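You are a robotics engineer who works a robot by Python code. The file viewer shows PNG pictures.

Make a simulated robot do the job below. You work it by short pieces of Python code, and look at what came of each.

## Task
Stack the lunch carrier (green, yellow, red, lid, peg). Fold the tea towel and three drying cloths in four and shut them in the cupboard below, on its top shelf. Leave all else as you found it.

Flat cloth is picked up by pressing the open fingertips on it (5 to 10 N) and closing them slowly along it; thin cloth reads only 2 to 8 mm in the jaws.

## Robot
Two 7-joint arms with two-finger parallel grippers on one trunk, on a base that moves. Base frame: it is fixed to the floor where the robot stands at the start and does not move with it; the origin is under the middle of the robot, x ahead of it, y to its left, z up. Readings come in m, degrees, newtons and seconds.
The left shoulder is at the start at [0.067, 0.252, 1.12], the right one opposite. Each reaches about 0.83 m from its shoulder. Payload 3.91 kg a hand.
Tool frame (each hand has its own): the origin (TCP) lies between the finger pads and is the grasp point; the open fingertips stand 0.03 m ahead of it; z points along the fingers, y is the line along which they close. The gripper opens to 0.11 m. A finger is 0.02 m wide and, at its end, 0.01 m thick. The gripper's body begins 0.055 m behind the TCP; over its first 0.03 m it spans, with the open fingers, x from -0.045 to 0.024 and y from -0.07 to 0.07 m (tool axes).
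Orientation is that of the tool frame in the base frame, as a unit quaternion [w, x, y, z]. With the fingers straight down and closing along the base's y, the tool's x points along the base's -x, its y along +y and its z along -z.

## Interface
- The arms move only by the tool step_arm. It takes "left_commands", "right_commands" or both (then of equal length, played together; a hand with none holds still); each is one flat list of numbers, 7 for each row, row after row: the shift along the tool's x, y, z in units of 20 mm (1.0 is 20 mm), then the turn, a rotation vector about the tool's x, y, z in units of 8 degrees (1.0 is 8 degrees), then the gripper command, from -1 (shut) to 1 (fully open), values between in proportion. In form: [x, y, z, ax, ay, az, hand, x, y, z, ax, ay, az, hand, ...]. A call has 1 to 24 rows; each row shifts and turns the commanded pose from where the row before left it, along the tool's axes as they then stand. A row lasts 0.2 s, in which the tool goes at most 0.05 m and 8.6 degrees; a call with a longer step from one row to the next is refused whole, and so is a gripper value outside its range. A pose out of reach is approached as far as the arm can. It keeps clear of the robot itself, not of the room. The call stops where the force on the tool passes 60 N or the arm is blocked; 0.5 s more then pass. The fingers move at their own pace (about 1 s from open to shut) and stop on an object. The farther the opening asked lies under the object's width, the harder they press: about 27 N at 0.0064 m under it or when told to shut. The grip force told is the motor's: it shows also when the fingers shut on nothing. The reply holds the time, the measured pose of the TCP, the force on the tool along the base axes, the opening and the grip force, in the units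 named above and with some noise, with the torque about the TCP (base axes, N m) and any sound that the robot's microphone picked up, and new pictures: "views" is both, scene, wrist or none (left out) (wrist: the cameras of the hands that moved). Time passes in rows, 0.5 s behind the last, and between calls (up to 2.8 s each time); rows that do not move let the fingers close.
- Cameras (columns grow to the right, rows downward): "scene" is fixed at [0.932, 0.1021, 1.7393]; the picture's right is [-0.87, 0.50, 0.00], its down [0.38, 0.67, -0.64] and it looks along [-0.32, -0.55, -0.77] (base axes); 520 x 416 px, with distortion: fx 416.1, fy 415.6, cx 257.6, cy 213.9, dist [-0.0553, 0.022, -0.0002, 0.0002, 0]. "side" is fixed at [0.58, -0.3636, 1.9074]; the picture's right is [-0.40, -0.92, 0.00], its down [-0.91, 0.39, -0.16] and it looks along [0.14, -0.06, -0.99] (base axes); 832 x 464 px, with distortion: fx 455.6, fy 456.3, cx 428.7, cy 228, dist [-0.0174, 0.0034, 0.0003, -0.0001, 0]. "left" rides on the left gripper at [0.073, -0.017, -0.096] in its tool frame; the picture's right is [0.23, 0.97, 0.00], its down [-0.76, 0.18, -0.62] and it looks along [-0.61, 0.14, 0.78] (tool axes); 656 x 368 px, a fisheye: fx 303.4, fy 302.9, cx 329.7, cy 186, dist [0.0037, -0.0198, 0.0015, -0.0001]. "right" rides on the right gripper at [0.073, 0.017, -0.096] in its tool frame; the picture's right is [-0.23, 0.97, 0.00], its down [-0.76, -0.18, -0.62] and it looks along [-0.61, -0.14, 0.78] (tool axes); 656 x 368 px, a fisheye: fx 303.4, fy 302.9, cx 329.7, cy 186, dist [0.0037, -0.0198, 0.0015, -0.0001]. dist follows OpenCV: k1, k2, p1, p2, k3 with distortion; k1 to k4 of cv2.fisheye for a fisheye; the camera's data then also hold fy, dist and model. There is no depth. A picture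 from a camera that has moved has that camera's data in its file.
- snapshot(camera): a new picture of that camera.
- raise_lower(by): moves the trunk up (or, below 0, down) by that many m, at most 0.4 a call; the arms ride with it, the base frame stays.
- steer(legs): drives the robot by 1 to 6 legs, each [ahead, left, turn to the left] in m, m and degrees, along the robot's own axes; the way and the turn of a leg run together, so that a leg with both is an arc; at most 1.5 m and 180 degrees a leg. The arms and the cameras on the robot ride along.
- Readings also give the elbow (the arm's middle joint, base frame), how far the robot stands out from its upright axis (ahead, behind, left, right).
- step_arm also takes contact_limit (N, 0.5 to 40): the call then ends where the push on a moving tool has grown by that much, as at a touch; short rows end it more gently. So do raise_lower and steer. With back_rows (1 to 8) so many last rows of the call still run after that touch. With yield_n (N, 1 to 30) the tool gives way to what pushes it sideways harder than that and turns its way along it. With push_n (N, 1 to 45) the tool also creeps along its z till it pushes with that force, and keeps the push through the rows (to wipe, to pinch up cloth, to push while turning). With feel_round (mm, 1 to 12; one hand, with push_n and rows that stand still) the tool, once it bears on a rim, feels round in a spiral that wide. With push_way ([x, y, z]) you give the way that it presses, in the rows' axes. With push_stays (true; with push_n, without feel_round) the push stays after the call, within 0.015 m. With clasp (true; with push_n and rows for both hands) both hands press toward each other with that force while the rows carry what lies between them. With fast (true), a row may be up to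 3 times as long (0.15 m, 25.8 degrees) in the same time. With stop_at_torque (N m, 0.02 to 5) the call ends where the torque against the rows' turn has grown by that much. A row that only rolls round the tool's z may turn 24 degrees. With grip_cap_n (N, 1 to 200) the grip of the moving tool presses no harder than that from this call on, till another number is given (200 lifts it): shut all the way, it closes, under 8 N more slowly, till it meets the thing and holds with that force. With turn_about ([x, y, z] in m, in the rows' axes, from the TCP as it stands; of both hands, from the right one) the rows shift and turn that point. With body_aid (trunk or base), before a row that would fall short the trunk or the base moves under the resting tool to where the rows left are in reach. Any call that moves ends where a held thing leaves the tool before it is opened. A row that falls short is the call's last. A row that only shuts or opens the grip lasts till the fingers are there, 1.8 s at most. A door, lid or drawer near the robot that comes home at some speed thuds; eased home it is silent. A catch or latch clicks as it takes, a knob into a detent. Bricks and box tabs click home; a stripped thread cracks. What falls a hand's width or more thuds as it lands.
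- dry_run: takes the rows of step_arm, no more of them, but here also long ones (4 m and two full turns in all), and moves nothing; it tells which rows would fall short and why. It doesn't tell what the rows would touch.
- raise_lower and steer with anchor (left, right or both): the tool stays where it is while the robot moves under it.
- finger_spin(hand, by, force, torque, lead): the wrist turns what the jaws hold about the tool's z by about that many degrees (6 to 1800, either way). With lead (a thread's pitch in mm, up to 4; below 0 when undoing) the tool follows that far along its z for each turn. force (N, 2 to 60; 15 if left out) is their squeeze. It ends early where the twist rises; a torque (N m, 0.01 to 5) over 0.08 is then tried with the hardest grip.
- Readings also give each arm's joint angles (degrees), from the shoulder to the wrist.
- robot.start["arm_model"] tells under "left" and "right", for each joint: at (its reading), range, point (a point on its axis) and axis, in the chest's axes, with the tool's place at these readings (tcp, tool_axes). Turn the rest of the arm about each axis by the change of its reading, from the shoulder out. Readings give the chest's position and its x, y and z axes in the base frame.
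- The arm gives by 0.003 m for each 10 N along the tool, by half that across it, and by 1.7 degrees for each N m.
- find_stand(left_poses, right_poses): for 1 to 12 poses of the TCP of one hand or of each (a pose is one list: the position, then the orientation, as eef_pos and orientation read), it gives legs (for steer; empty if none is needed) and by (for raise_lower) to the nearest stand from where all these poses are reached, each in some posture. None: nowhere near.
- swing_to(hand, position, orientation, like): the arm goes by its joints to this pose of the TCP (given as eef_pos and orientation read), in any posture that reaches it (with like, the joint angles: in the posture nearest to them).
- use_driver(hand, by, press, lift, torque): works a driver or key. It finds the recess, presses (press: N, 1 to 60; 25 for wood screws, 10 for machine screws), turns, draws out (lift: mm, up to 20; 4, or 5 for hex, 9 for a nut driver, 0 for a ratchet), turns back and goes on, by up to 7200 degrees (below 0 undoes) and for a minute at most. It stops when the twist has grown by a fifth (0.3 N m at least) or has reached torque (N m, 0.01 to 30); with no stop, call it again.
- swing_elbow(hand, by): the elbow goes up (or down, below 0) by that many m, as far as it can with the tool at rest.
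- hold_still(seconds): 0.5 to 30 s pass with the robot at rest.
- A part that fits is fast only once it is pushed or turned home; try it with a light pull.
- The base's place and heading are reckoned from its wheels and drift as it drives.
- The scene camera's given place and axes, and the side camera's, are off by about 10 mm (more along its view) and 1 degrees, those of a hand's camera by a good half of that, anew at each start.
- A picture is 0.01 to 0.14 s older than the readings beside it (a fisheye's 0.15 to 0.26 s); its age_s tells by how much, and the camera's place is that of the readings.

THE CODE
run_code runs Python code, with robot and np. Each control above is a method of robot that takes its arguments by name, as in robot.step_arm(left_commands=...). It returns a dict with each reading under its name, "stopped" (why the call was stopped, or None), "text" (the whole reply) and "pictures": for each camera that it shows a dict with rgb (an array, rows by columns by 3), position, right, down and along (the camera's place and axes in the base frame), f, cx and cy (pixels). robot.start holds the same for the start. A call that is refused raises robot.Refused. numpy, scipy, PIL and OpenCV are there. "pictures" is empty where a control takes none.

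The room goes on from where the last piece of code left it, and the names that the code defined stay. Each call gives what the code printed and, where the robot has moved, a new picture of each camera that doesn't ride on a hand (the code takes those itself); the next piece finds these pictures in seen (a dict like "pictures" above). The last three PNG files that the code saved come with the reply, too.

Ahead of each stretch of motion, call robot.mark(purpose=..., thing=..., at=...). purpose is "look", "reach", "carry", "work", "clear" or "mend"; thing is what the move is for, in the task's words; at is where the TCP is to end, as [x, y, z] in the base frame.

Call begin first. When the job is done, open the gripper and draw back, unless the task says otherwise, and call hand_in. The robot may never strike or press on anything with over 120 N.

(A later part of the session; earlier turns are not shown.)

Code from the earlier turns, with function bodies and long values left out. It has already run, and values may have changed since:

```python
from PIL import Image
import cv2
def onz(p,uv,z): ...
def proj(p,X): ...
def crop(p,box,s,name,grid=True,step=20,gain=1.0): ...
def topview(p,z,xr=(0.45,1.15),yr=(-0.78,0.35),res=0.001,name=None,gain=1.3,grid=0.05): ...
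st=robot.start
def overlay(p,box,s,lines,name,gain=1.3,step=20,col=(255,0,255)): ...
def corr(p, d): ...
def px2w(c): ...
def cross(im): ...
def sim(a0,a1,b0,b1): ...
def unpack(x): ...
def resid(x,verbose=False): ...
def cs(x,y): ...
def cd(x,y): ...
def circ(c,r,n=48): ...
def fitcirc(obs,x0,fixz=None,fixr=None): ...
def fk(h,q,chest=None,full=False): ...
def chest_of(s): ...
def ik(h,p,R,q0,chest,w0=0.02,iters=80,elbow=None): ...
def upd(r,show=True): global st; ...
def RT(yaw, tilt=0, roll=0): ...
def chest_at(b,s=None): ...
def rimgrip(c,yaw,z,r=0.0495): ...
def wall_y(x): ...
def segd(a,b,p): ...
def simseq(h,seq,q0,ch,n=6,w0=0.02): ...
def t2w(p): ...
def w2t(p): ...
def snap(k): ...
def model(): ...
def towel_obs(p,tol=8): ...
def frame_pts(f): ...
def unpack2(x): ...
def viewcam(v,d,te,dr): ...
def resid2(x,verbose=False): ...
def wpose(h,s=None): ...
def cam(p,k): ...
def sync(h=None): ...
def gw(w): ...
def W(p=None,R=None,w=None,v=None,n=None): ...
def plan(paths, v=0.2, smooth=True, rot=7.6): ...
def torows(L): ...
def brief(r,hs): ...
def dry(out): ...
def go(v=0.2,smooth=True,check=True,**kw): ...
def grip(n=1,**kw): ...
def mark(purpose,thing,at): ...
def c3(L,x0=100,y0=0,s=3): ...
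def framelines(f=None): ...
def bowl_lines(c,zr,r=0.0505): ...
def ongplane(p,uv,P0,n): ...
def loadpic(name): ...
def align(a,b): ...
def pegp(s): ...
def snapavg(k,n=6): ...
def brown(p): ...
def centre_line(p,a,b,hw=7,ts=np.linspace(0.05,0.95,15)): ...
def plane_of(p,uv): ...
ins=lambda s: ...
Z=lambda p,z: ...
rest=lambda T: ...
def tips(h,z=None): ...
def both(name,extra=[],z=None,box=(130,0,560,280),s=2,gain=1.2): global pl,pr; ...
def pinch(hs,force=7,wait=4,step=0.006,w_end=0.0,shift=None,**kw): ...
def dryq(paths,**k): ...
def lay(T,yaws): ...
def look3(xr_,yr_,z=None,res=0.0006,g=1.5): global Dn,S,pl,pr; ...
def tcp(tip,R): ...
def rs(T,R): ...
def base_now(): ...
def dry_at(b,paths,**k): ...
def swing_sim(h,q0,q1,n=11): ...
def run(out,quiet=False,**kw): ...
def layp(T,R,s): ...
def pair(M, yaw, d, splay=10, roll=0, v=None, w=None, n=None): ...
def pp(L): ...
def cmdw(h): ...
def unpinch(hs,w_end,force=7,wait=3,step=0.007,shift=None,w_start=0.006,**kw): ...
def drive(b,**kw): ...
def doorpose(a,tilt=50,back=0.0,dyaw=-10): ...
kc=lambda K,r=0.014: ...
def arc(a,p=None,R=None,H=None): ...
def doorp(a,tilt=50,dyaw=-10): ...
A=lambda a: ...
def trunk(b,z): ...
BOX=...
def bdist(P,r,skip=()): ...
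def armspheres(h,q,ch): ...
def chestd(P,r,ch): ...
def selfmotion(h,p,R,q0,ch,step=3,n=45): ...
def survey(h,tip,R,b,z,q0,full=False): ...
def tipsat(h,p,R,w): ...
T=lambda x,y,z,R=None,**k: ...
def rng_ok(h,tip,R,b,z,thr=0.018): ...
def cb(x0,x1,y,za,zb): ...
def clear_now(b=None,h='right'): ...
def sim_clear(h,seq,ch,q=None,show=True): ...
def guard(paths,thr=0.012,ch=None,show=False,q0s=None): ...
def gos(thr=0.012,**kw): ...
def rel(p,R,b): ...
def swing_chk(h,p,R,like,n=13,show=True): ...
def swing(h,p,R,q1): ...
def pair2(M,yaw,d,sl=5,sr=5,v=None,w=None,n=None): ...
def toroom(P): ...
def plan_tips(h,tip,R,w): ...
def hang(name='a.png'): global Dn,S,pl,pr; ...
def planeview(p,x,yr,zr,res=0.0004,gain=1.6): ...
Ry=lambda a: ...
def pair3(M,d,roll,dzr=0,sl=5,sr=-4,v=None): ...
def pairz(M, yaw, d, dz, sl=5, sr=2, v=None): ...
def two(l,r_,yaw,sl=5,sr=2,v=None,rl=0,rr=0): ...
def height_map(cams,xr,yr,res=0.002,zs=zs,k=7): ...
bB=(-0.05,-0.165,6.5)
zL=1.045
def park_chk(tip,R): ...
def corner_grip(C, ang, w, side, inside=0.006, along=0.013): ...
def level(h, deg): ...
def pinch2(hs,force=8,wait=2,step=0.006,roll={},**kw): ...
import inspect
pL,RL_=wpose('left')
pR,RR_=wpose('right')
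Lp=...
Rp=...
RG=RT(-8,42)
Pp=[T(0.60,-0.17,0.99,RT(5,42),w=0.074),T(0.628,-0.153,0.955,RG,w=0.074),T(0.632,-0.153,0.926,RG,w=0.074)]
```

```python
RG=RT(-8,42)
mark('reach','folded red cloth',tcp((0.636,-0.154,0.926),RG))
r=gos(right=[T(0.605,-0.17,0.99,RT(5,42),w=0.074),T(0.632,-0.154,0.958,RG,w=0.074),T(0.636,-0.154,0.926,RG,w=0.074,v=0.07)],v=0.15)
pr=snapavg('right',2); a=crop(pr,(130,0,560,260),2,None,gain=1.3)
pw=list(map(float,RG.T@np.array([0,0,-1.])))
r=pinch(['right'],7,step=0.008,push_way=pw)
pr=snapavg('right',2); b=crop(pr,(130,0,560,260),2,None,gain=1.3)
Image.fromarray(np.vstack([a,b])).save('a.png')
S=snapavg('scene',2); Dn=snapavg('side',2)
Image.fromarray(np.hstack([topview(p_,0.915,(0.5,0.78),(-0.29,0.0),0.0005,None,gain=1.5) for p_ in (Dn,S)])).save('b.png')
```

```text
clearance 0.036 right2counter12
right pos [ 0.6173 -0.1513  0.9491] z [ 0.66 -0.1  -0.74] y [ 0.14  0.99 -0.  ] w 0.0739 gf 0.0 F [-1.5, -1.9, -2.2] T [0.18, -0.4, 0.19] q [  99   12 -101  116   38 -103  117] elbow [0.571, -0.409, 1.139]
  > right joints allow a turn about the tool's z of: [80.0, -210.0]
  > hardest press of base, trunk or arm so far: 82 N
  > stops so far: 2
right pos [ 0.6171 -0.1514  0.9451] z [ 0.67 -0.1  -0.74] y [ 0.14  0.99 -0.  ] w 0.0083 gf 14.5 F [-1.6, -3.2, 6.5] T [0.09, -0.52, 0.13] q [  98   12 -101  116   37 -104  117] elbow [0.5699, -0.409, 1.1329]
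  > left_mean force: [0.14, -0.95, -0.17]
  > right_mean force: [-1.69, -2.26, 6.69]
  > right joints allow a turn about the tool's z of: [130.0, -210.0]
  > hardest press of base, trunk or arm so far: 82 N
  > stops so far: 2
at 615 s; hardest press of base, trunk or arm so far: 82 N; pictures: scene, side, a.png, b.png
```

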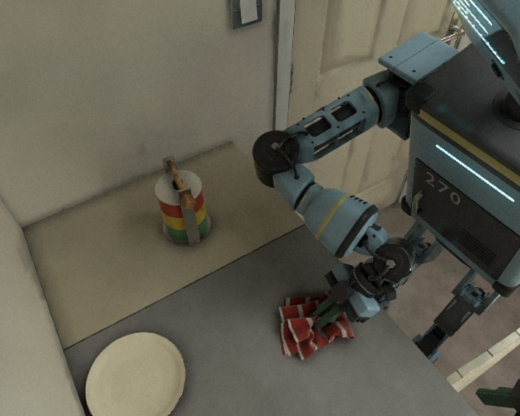

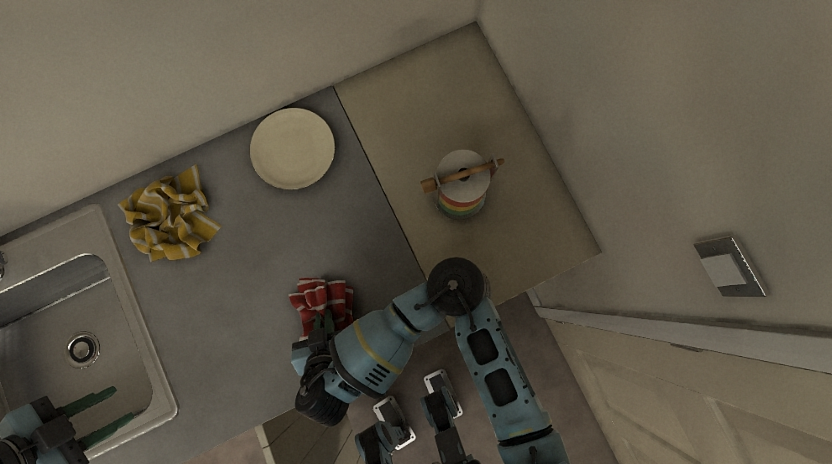

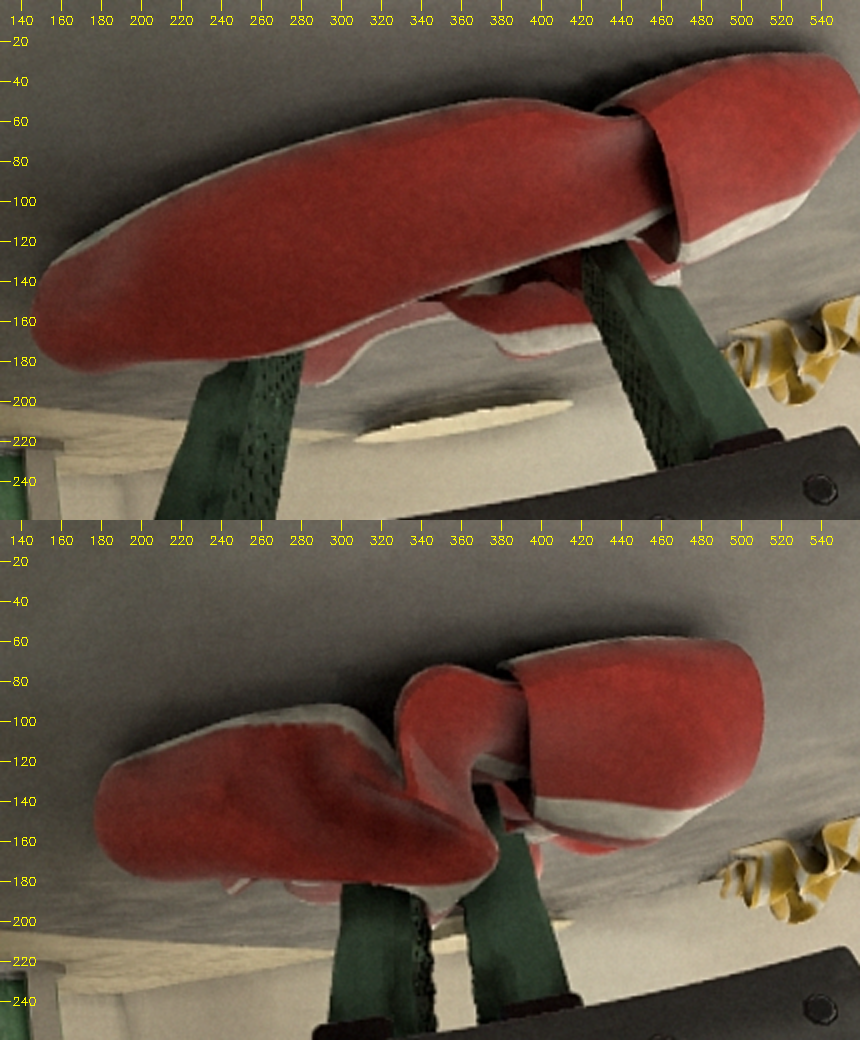

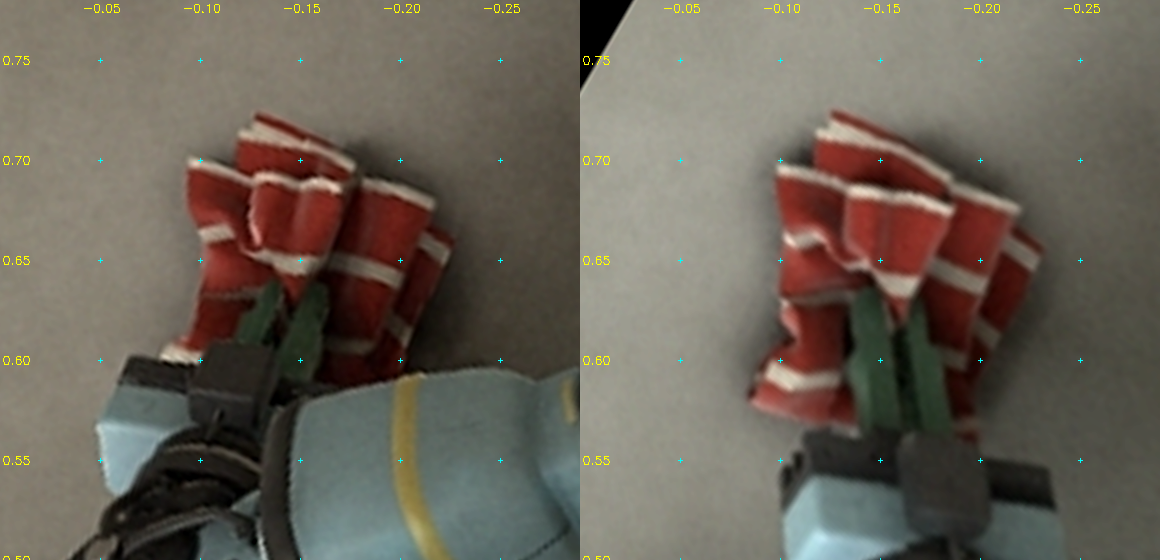

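```python
mark('carry','folded red cloth to the top shelf',tcp((0.632,-0.19,0.541),RT(6,44)))
r=gos(right=[T(0.636,-0.154,0.96,RG,v=0.07),T(0.625,-0.156,1.025,RT(-4,42),v=0.12)])
pr=snapavg('right',2); pl=snapavg('left',2); S=snapavg('scene',3)
a=crop(pr,(130,0,560,260),2,None,gain=1.3); b=crop(pl,(170,20,385,150),4,None,gain=1.1)
Image.fromarray(np.vstack([a,b])).save('a.png')
```

```text
clearance 0.052 right0counter12
right pos [ 0.6079 -0.1549  1.0465] z [ 0.66 -0.04 -0.75] y [ 0.06  1.   -0.  ] w 0.0049 gf 26.6 F [-1.5, -1.8, -3.1] T [0.17, -0.4, 0.15] q [ 116   14  -98  124   55 -100  117] elbow [0.5761, -0.418, 1.2389]
  > right joints allow a turn about the tool's z of: [60.0, -310.0]
  > hardest press of base, trunk or arm so far: 82 N
  > stops so far: 2
at 618 s; hardest press of base, trunk or arm so far: 82 N; pictures: scene, side, a.png
```

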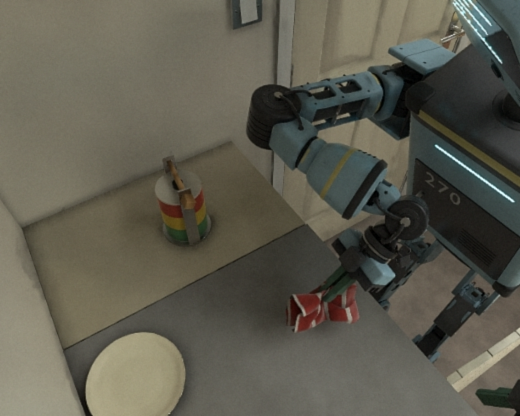

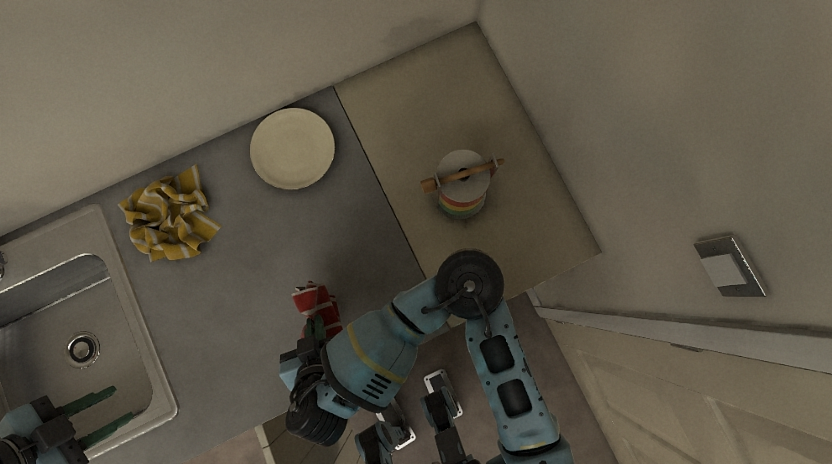

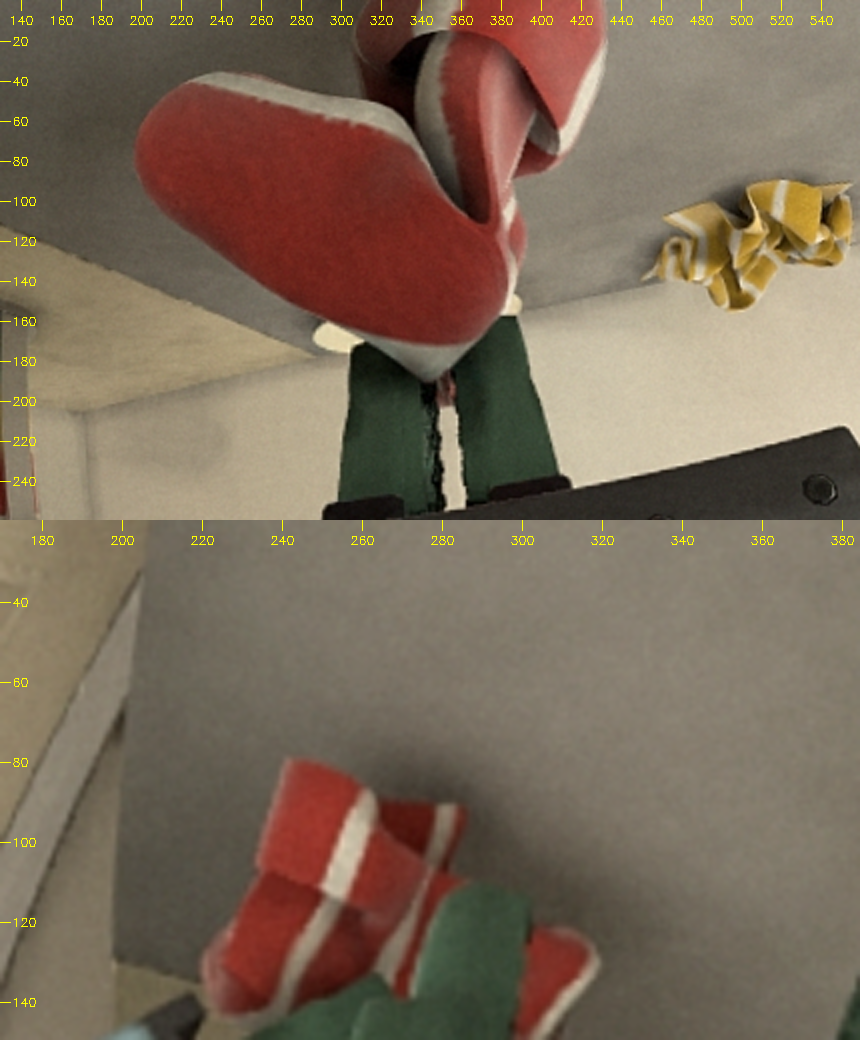

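```python
pl=snapavg('left',4); S=snapavg('scene',6); Dn=snapavg('side',4); pr=snapavg('right',2)
a=crop(S,(275,265,375,345),7,None,gain=1.7); b=crop(pl,(210,65,340,170),5,None,gain=1.15)
h=min(a.shape[0],b.shape[0]); Image.fromarray(np.hstack([a[:h],b[:h]])).save('a.png')
def planey(p,y,xr,zr,res,gain=1.4):
    xs=np.arange(xr[0],xr[1],res); zs=np.arange(zr[1],zr[0],-res); X,Zz=np.meshgrid(xs,zs)
    uv=proj(p,np.stack([X.ravel(),np.full(X.size,y),Zz.ravel()],1)).reshape(X.shape+(2,)).astype(np.float32)
    im=np.clip(cv2.remap(p['rgb'],uv[...,0],uv[...,1],cv2.INTER_CUBIC).astype(float)*gain,0,255).astype(np.uint8)
    for z in np.arange(np.ceil(zr[0]/.025)*.025,zr[1],.025):
        r_=int((zr[1]-z)/res); cv2.putText(im,'%.3f'%z,(2,r_+4),0,0.4,(255,255,0),1)
        for x in np.arange(np.ceil(xr[0]/.05)*.05,xr[1],.05): cv2.drawMarker(im,(int((x-xr[0])/res),r_),(0,255,255),cv2.MARKER_CROSS,5,1)
    for x in np.arange(np.ceil(xr[0]/.05)*.05,xr[1],.05): cv2.putText(im,'%.2f'%x,(int((x-xr[0])/res)-15,12),0,0.4,(255,255,0),1)
    return im
Image.fromarray(np.hstack([planey(pl,-0.145,(0.5,0.75),(0.87,1.09),0.0004,1.15),planey(S,-0.145,(0.5,0.75),(0.87,1.09),0.0004,1.7)])).save('b.png')
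Image.fromarray(crop(pr,(0,0,656,300),2,None,gain=1.3,step=50)).save('c.png')
```

```text
at 621 s; hardest press of base, trunk or arm so far: 82 N; pictures: a.png, b.png, c.png
```

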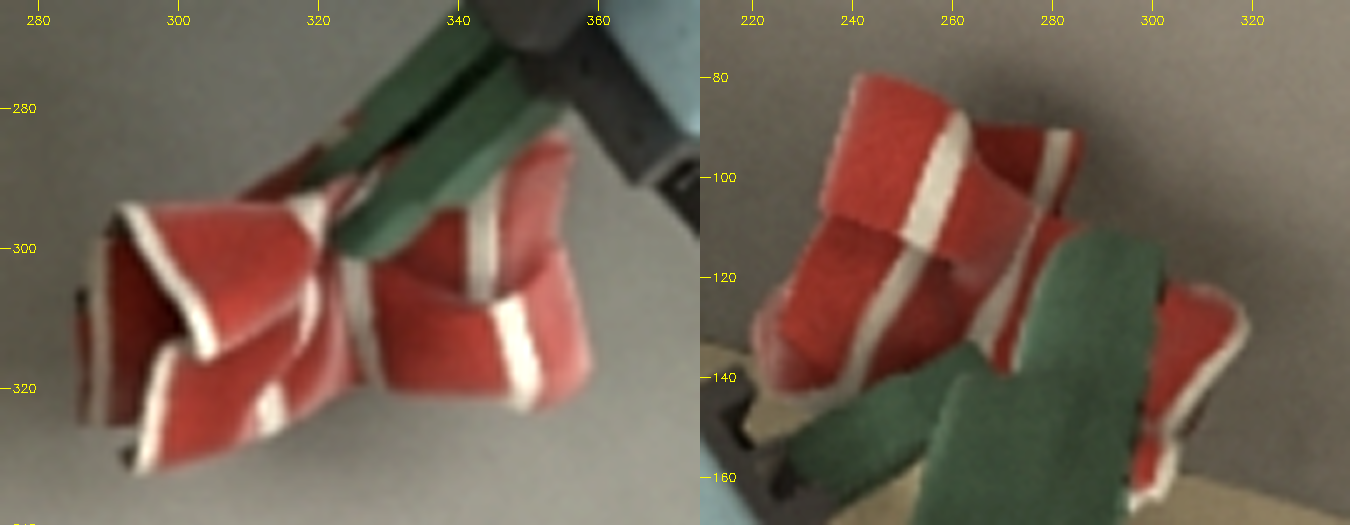

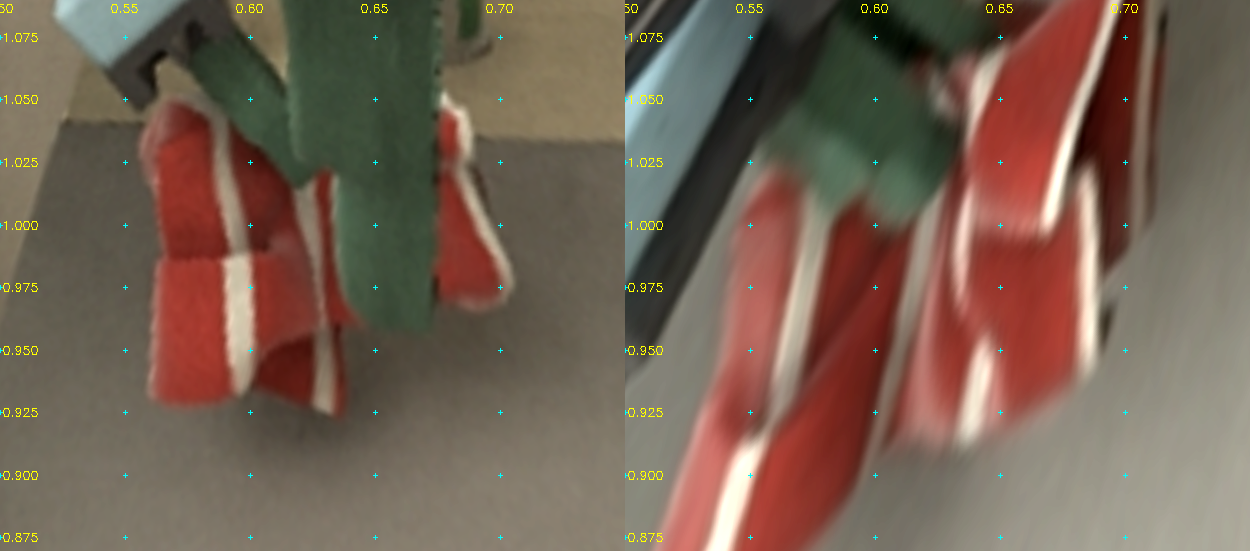

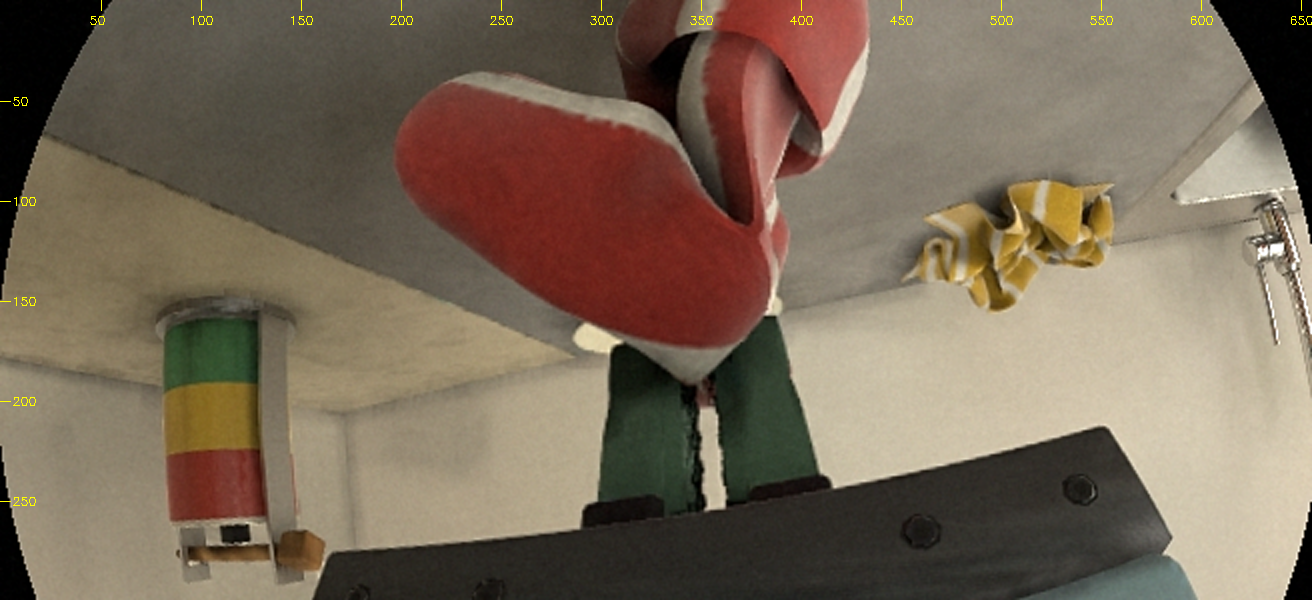

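```python
print(base_now(), clear_now(bB,'right'), clear_now(bB,'left'))
r=drive(bB)
assert 'leant' not in r['text']
Pp=[T(0.36,-0.13,0.99,RT(8,45)),T(0.365,-0.10,0.80,RT(14,45))]
print(guard({'right':Pp},None,show=True)); print(dryq({'right':Pp}))
print(wpose('left')[0], wpose('right')[0], chest_of(st)[0])
```

```text
[ 0.1837 -0.1637  4.7303] ((np.float64(0.21858639315061026), 'counter13'), array([ 0.352, -0.425,  1.239])) ((np.float64(0.26078272172050665), 'door0'), array([0.104, 0.39 , 1.244]))
stopped None base [-0.0494 -0.1636  6.6303]
  > hardest press of base, trunk or arm so far: 82 N
  > stops so far: 2
   right 0 [ 0.339 -0.133  1.011] min 0.214 counter14 [ 113   15 -106  132   43  -98  118] elbow [ 0.35 -0.42  1.22] err 0.000
   right 1 [ 0.344 -0.105  0.821] min 0.105 door13 [  95    8 -125  112   18  -83  121] elbow [ 0.33 -0.38  1.11] err 0.000
(np.float64(0.10514652456378198), 'right1door13')
every row is in reach
[0.3674 0.1583 1.1999] [ 0.3692 -0.1396  1.0469] [-0.034  -0.146   1.2104]
at 624 s; hardest press of base, trunk or arm so far: 82 N; pictures: scene, side
```

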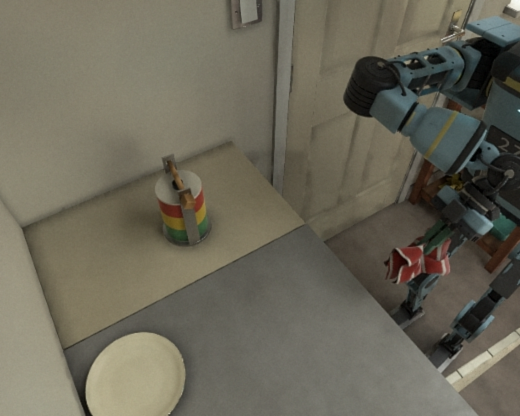

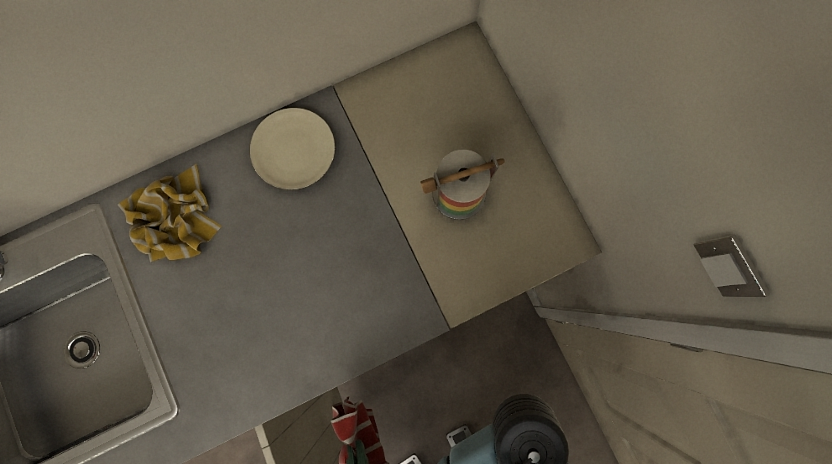

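```python
r=gos(right=Pp,v=0.2)
r=robot.raise_lower(by=float(zL-chest_of(st)[0][2])); upd(r,False); sync(); brief(r,['left','right']); print(r['stopped'],'leant' in r['text'],chest_of(st)[0])
print(clear_now(None,'left'),clear_now(None,'right'))
pr=snapavg('right',3)
Image.fromarray(crop(pr,(0,0,656,300),2,None,gain=1.6,step=50)).save('a.png')
Pp=[T(0.47,-0.105,0.632,RT(12,46)),T(0.60,-0.115,0.626,RT(9,47)),T(0.628,-0.135,0.60,RT(7,46)),T(0.630,-0.19,0.55,RT(4,44))]
print(guard({'right':Pp},None,show=True)); print(dryq({'right':Pp}))
```

```text
clearance 0.105 right1door13
right pos [ 0.3446 -0.1047  0.8206] z [ 0.68  0.17 -0.71] y [-0.25  0.97  0.  ] w 0.0048 gf 26.9 F [-2.0, -1.8, -3.0] T [0.22, -0.43, 0.08] q [  96    5 -124  110   20  -83  121] elbow [0.3339, -0.3611, 1.109]
  > right joints allow a turn about the tool's z of: [130.0, -90.0]
  > hardest press of base, trunk or arm so far: 82 N
  > stops so far: 2
left pos [0.3675 0.1582 1.0353] z [ 0.14 -0.45 -0.88] y [0.96 0.29 0.  ] w 0.0384 gf 0.0 F [-0.1, -0.6, 0.2] T [0.09, -0.02, 0.05] q [ 105   57  -32  112  109 -106  -21] elbow [0.1558, 0.401, 0.9931]
right pos [ 0.3455 -0.1059  0.6564] z [ 0.69  0.18 -0.71] y [-0.25  0.97  0.  ] w 0.0048 gf 27.2 F [-2.0, -1.1, -3.1] T [0.17, -0.43, 0.02] q [ 55  13 -74 116 -18 -90  66] elbow [0.1841, -0.4231, 0.7278]
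  > hardest press of base, trunk or arm so far: 82 N
  > stops so far: 2
None False [ 0.0079 -0.1411  1.0448]
((np.float64(0.08843457388519427), 'door0'), array([0.161, 0.385, 0.993])) ((np.float64(0.10445271327900182), 'door13'), array([ 0.187, -0.439,  0.728]))
   right 0 [ 0.449 -0.109  0.653] min 0.095 door13 [ 62  15 -66 104  -9 -80  64] elbow [ 0.23 -0.43  0.75] err 0.000
   right 1 [ 0.578 -0.118  0.646] min 0.045 counter10 [ 73  11 -60  80  -1 -65  60] elbow [ 0.28 -0.4   0.78] err 0.000
   right 2 [ 0.607 -0.138  0.621] min 0.051 counter10 [ 74  10 -59  71   0 -60  60] elbow [ 0.28 -0.39  0.79] err 0.000
   right 3 [ 0.609 -0.191  0.572] min 0.064 rwall8 [ 71  13 -59  67   0 -54  61] elbow [ 0.27 -0.42  0.78] err 0.000
(np.float64(0.0446600048764238), 'right1counter10')
every row is in reach
at 631 s; hardest press of base, trunk or arm so far: 82 N; pictures: scene, side, a.png
```

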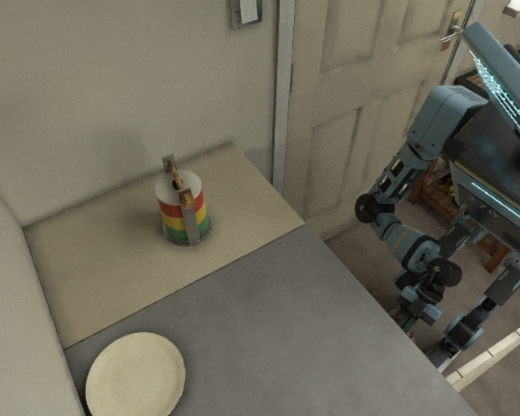

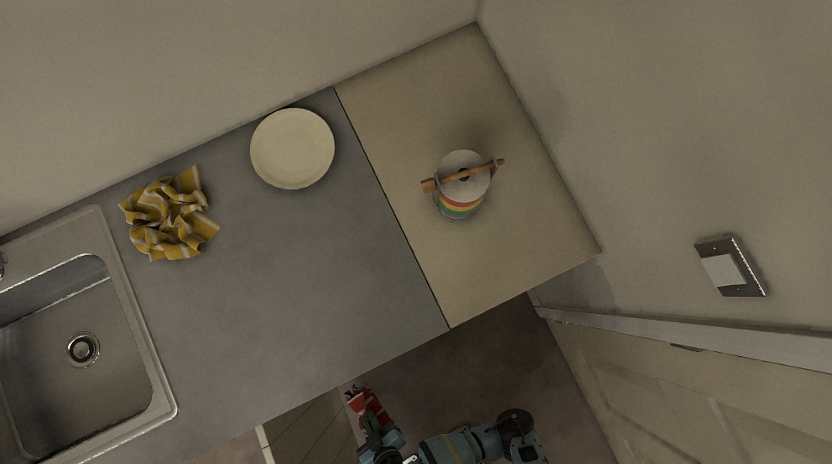

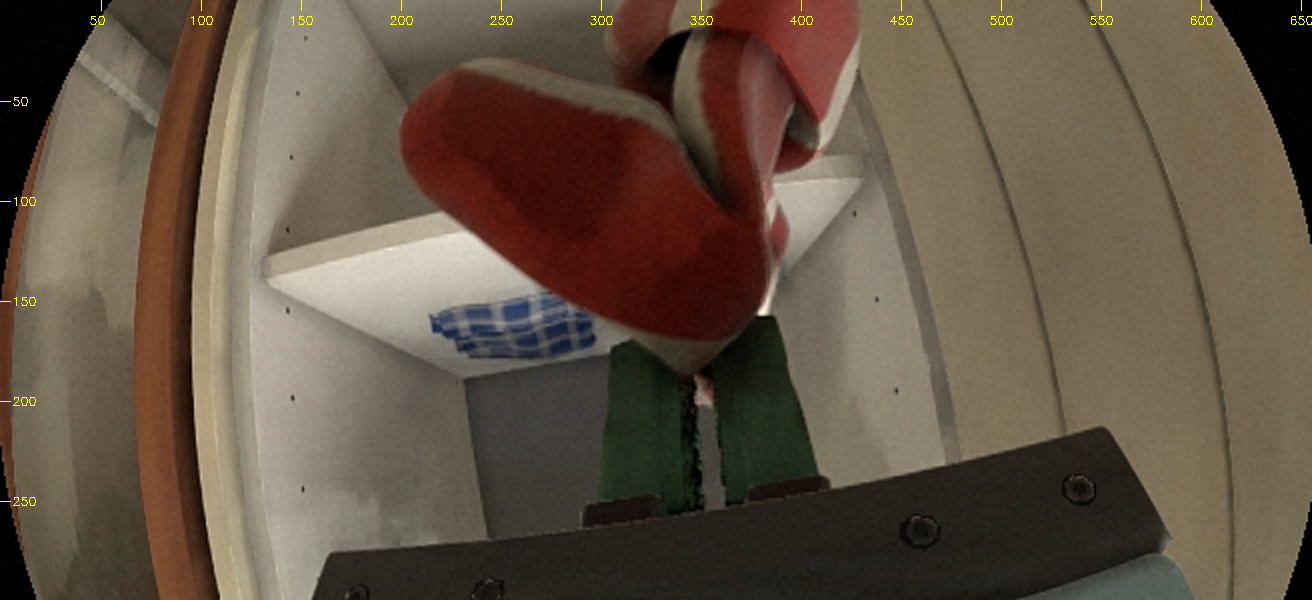

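```python
for uv in [(134,141),(431,90),(231,189),(216,157),(275,147)]: print(uv,np.round(onz(pr,uv,0.523),4))
Image.fromarray(overlay(pr,(100,50,460,220),3,[[(0.5555,0.066,0.523),(0.568,-0.338,0.523)],[(0.568,-0.338,0.523),(1.07,-0.322,0.523)]],None,gain=1.6)).save('a.png')
```

```text
(134, 141) [ 0.5799 -0.3422  0.523 ]
(431, 90) [0.5654 0.0654 0.523 ]
(231, 189) [ 1.1063 -0.3274  0.523 ]
(216, 157) [ 0.7385 -0.2649  0.523 ]
(275, 147) [ 0.7402 -0.1566  0.523 ]
at 631 s; hardest press of base, trunk or arm so far: 82 N; pictures: a.png
```

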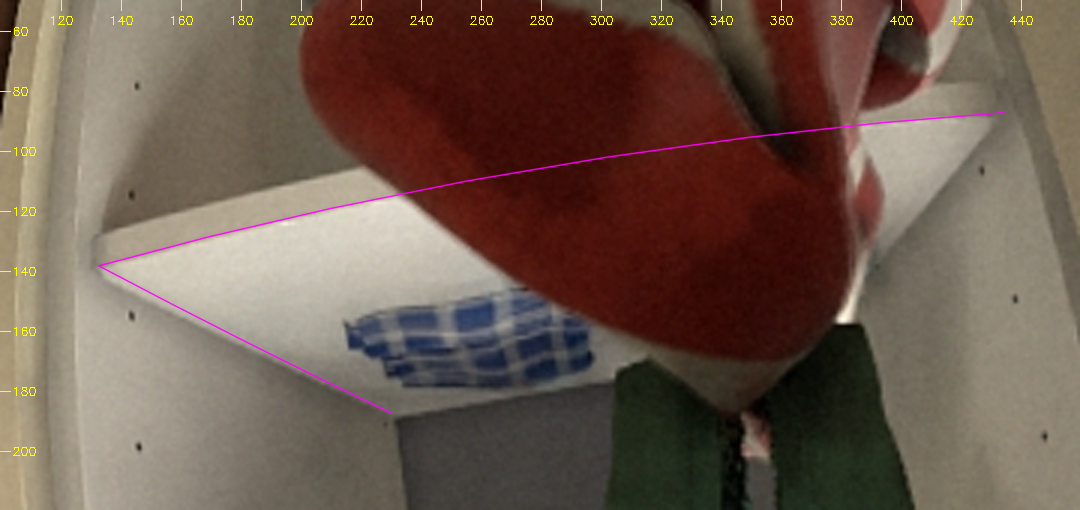

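```python
RF=RT(4,44)
Pp=[T(0.48,-0.105,0.632,RT(12,46)),T(0.61,-0.11,0.626,RT(9,47)),T(0.645,-0.12,0.615,RT(7,47),v=0.1),T(0.648,-0.155,0.592,RT(5,46),v=0.08),T(0.648,-0.202,0.577,RF,v=0.08)]
print(guard({'right':Pp},None,show=True))
r=gos(right=Pp,v=0.16)
pr=snapavg('right',2); a=crop(pr,(100,0,600,260),2,None,gain=1.6,step=50)
r=gos(right=[T(0.648,-0.195,0.544,RF,v=0.05)])
pr=snapavg('right',2); b=crop(pr,(100,0,600,260),2,None,gain=1.6,step=50)
Image.fromarray(np.vstack([a,b])).save('a.png')
```

```text
right 0 [ 0.459 -0.109  0.653] min 0.096 door13 [ 63  15 -65 103  -8 -79  63] elbow [ 0.23 -0.43  0.75] err 0.000
   right 1 [ 0.588 -0.113  0.646] min 0.041 counter10 [ 74   9 -60  77  -1 -64  59] elbow [ 0.28 -0.39  0.79] err 0.000
   right 2 [ 0.623 -0.123  0.635] min 0.043 counter10 [ 77   7 -59  67   0 -59  59] elbow [ 0.29 -0.38  0.8 ] err 0.000
   right 3 [ 0.627 -0.157  0.613] min 0.049 counter8 [ 75  10 -58  67   0 -57  60] elbow [ 0.29 -0.39  0.79] err 0.000
   right 4 [ 0.627 -0.203  0.599] min 0.044 rwall8 [ 73  15 -57  69   4 -55  58] elbow [ 0.28 -0.43  0.79] err 0.000
(np.float64(0.04102551044292216), 'right1counter10')
clearance 0.041 right1counter10
right pos [ 0.6259 -0.2048  0.598 ] z [ 0.69  0.04 -0.72] y [-0.06  1.   -0.  ] w 0.0048 gf 26.7 F [-1.7, -1.4, -3.2] T [0.16, -0.44, 0.12] q [ 73  13 -56  68   2 -57  58] elbow [0.278, -0.4121, 0.7879]
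  > right joints allow a turn about the tool's z of: [150.0, -290.0]
  > hardest press of base, trunk or arm so far: 82 N
  > stops so far: 2
clearance 0.052 right0rwall8
right pos [ 0.6262 -0.1983  0.5652] z [ 0.69  0.04 -0.72] y [-0.06  1.   -0.  ] w 0.0048 gf 26.4 F [-1.5, -1.9, -1.3] T [0.18, -0.48, 0.14] q [ 72   9 -56  60  -1 -51  60] elbow [0.2741, -0.3921, 0.783]
  > right joints allow a turn about the tool's z of: [150.0, -290.0]
  > hardest press of base, trunk or arm so far: 82 N
  > stops so far: 2
at 637 s; hardest press of base, trunk or arm so far: 82 N; pictures: scene, side, a.png
```

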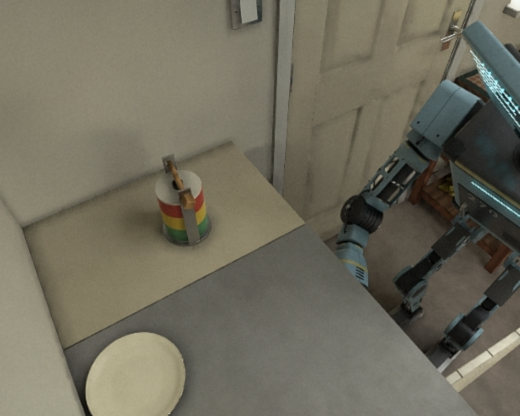

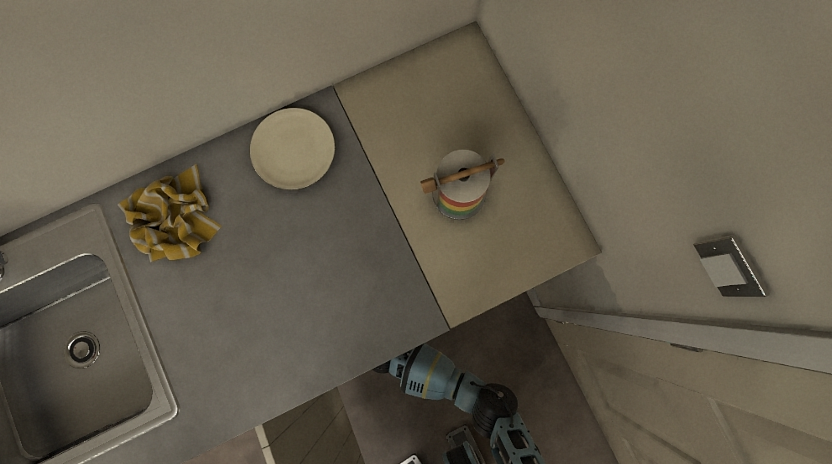

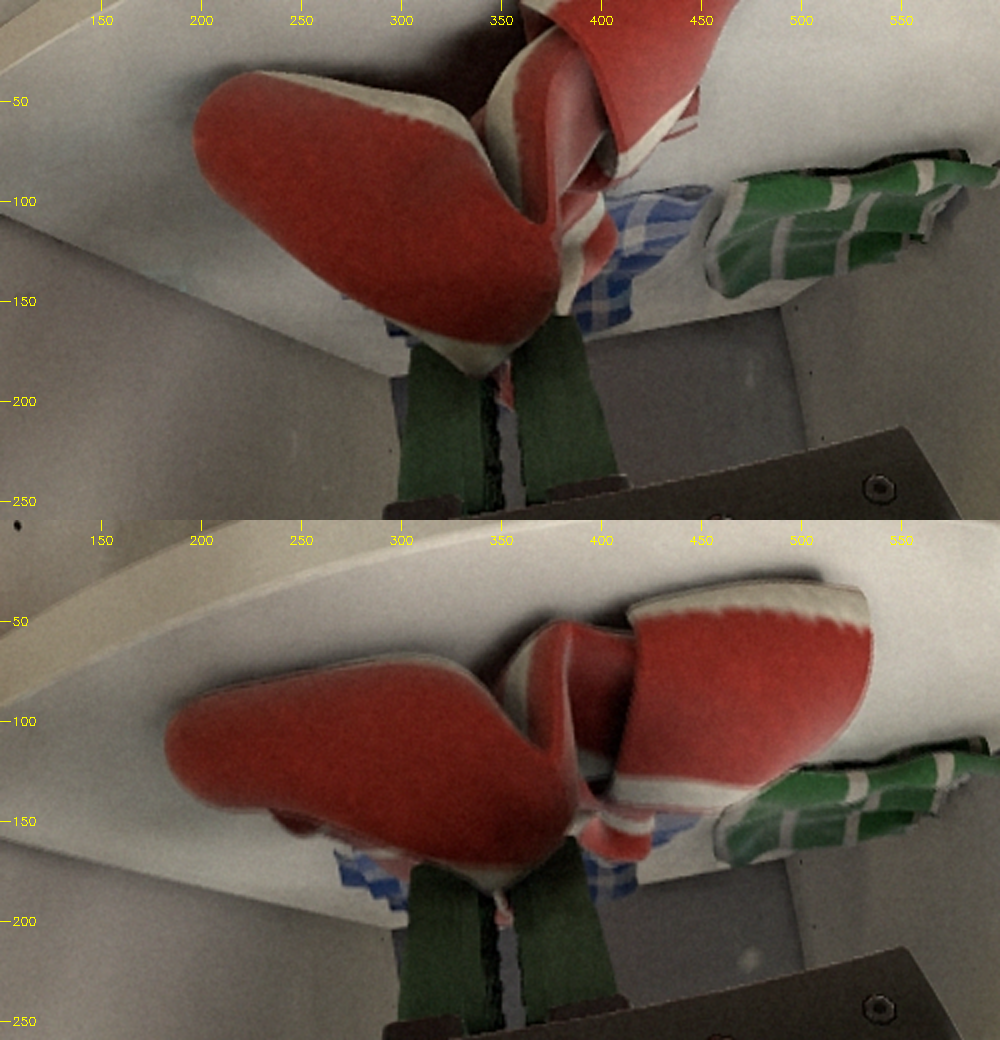

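```python
pw=list(map(float,RF.T@np.array([0,0,-1.])))
r=unpinch(['right'],0.086,force=7,w_start=0.012,step=0.008,push_way=pw,wait=4)
pr=snapavg('right',2); a=crop(pr,(100,0,600,260),2,None,gain=1.6,step=50)
mark('clear','folded red cloth',tcp((0.385,-0.12,0.62),RT(16,40)))
r=gos(right=[T(0.642,-0.195,0.585,RF,v=0.08),T(0.60,-0.185,0.61,RT(6,42))],v=0.12)
pr=snapavg('right',3); b=crop(pr,(100,0,600,260),2,None,gain=1.6,step=50)
Image.fromarray(np.vstack([a,b])).save('a.png')
topview(pr,0.533,(0.5,0.95),(-0.36,0.08),0.0005,'b.png',gain=1.6);
```

```text
right pos [ 0.6271 -0.1968  0.5573] z [ 0.7   0.05 -0.71] y [-0.07  1.    0.  ] w 0.0846 gf 0.2 F [-1.7, -2.9, 7.5] T [0.31, -0.59, 0.16] q [ 72   8 -56  58  -3 -48  60] elbow [0.2721, -0.3869, 0.782]
  > left_mean force: [0.16, -1.17, 0.13]
  > right_mean force: [-1.79, -1.45, 1.24]
  > right joints allow a turn about the tool's z of: [150.0, -290.0]
  > hardest press of base, trunk or arm so far: 82 N
  > stops so far: 2
clearance 0.043 right1counter10
right pos [ 0.5806 -0.1877  0.6313] z [ 0.66  0.06 -0.75] y [-0.09  1.   -0.  ] w 0.0855 gf 0.2 F [-1.7, -1.7, -2.9] T [0.2, -0.42, 0.14] q [ 70  15 -55  83   4 -69  56] elbow [0.2661, -0.426, 0.779]
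  > right joints allow a turn about the tool's z of: [130.0, -300.0]
  > hardest press of base, trunk or arm so far: 82 N
  > stops so far: 2
at 648 s; hardest press of base, trunk or arm so far: 82 N; pictures: scene, side, a.png, b.png
```

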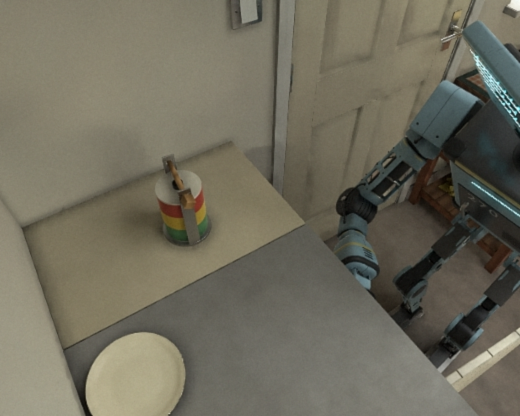

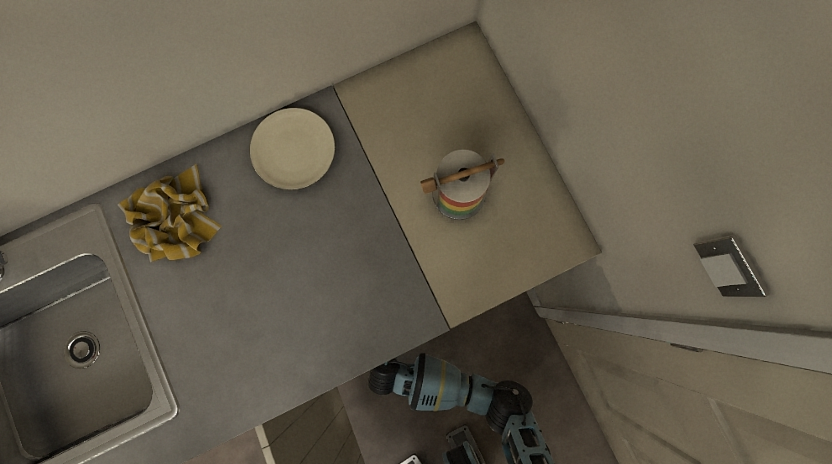

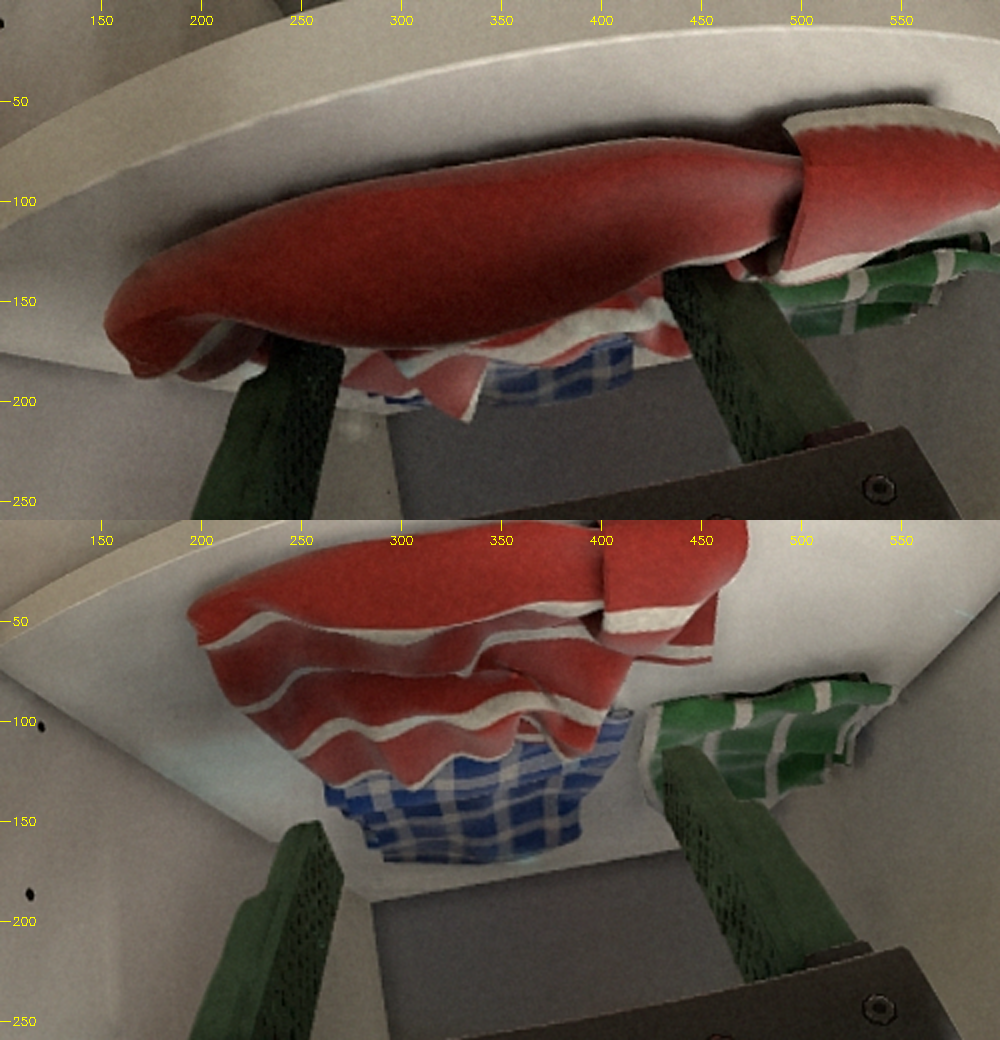

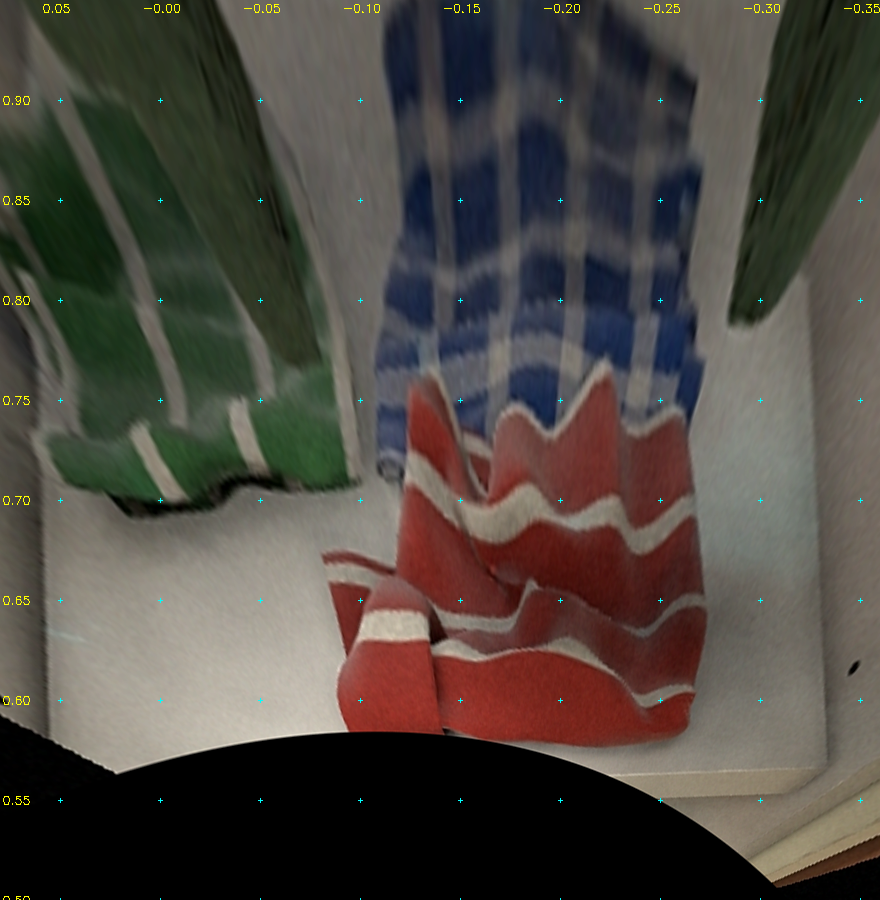

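```python
prA=snapavg('right',5)
RH=RT(6,42)
mark('mend','red cloth, lowest corner on the shelf',tcp((0.655,-0.098,0.535),RH))
Pp=[T(0.625,-0.14,0.605,RH,w=0.04),T(0.645,-0.098,0.592,RH,w=0.0)]
print(guard({'right':Pp},None,show=True))
r=gos(right=Pp,v=0.12)
prB=snapavg('right',5)
Image.fromarray(np.vstack([crop(prA,(180,0,480,150),4,None,gain=1.6),crop(prB,(100,0,400,190),4,None,gain=1.6)])).save('a.png')
topview(prB,0.527,(0.55,0.8),(-0.29,0.0),0.0003,'b.png',gain=1.6);
```

```text
right 0 [ 0.605 -0.142  0.627] min 0.041 counter10 [ 73   9 -56  72   3 -63  55] elbow [ 0.28 -0.39  0.79] err 0.000
   right 1 [ 0.625 -0.1    0.614] min 0.041 counter8 [ 78   0 -56  56   2 -57  56] elbow [ 0.29 -0.34  0.81] err 0.000
(np.float64(0.040892369594215786), 'right0counter10')
clearance 0.041 right0counter10
right pos [ 0.6257 -0.1009  0.6119] z [ 0.65  0.06 -0.76] y [-0.1  1.  -0. ] w 0.0 gf 21.2 F [-1.7, -1.6, -2.7] T [0.18, -0.41, 0.13] q [ 78  -3 -56  52   1 -58  56] elbow [0.2909, -0.3171, 0.8121]
  > right joints allow a turn about the tool's z of: [130.0, -280.0]
  > hardest press of base, trunk or arm so far: 82 N
  > stops so far: 2
at 650 s; hardest press of base, trunk or arm so far: 82 N; pictures: scene, side, a.png, b.png
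```

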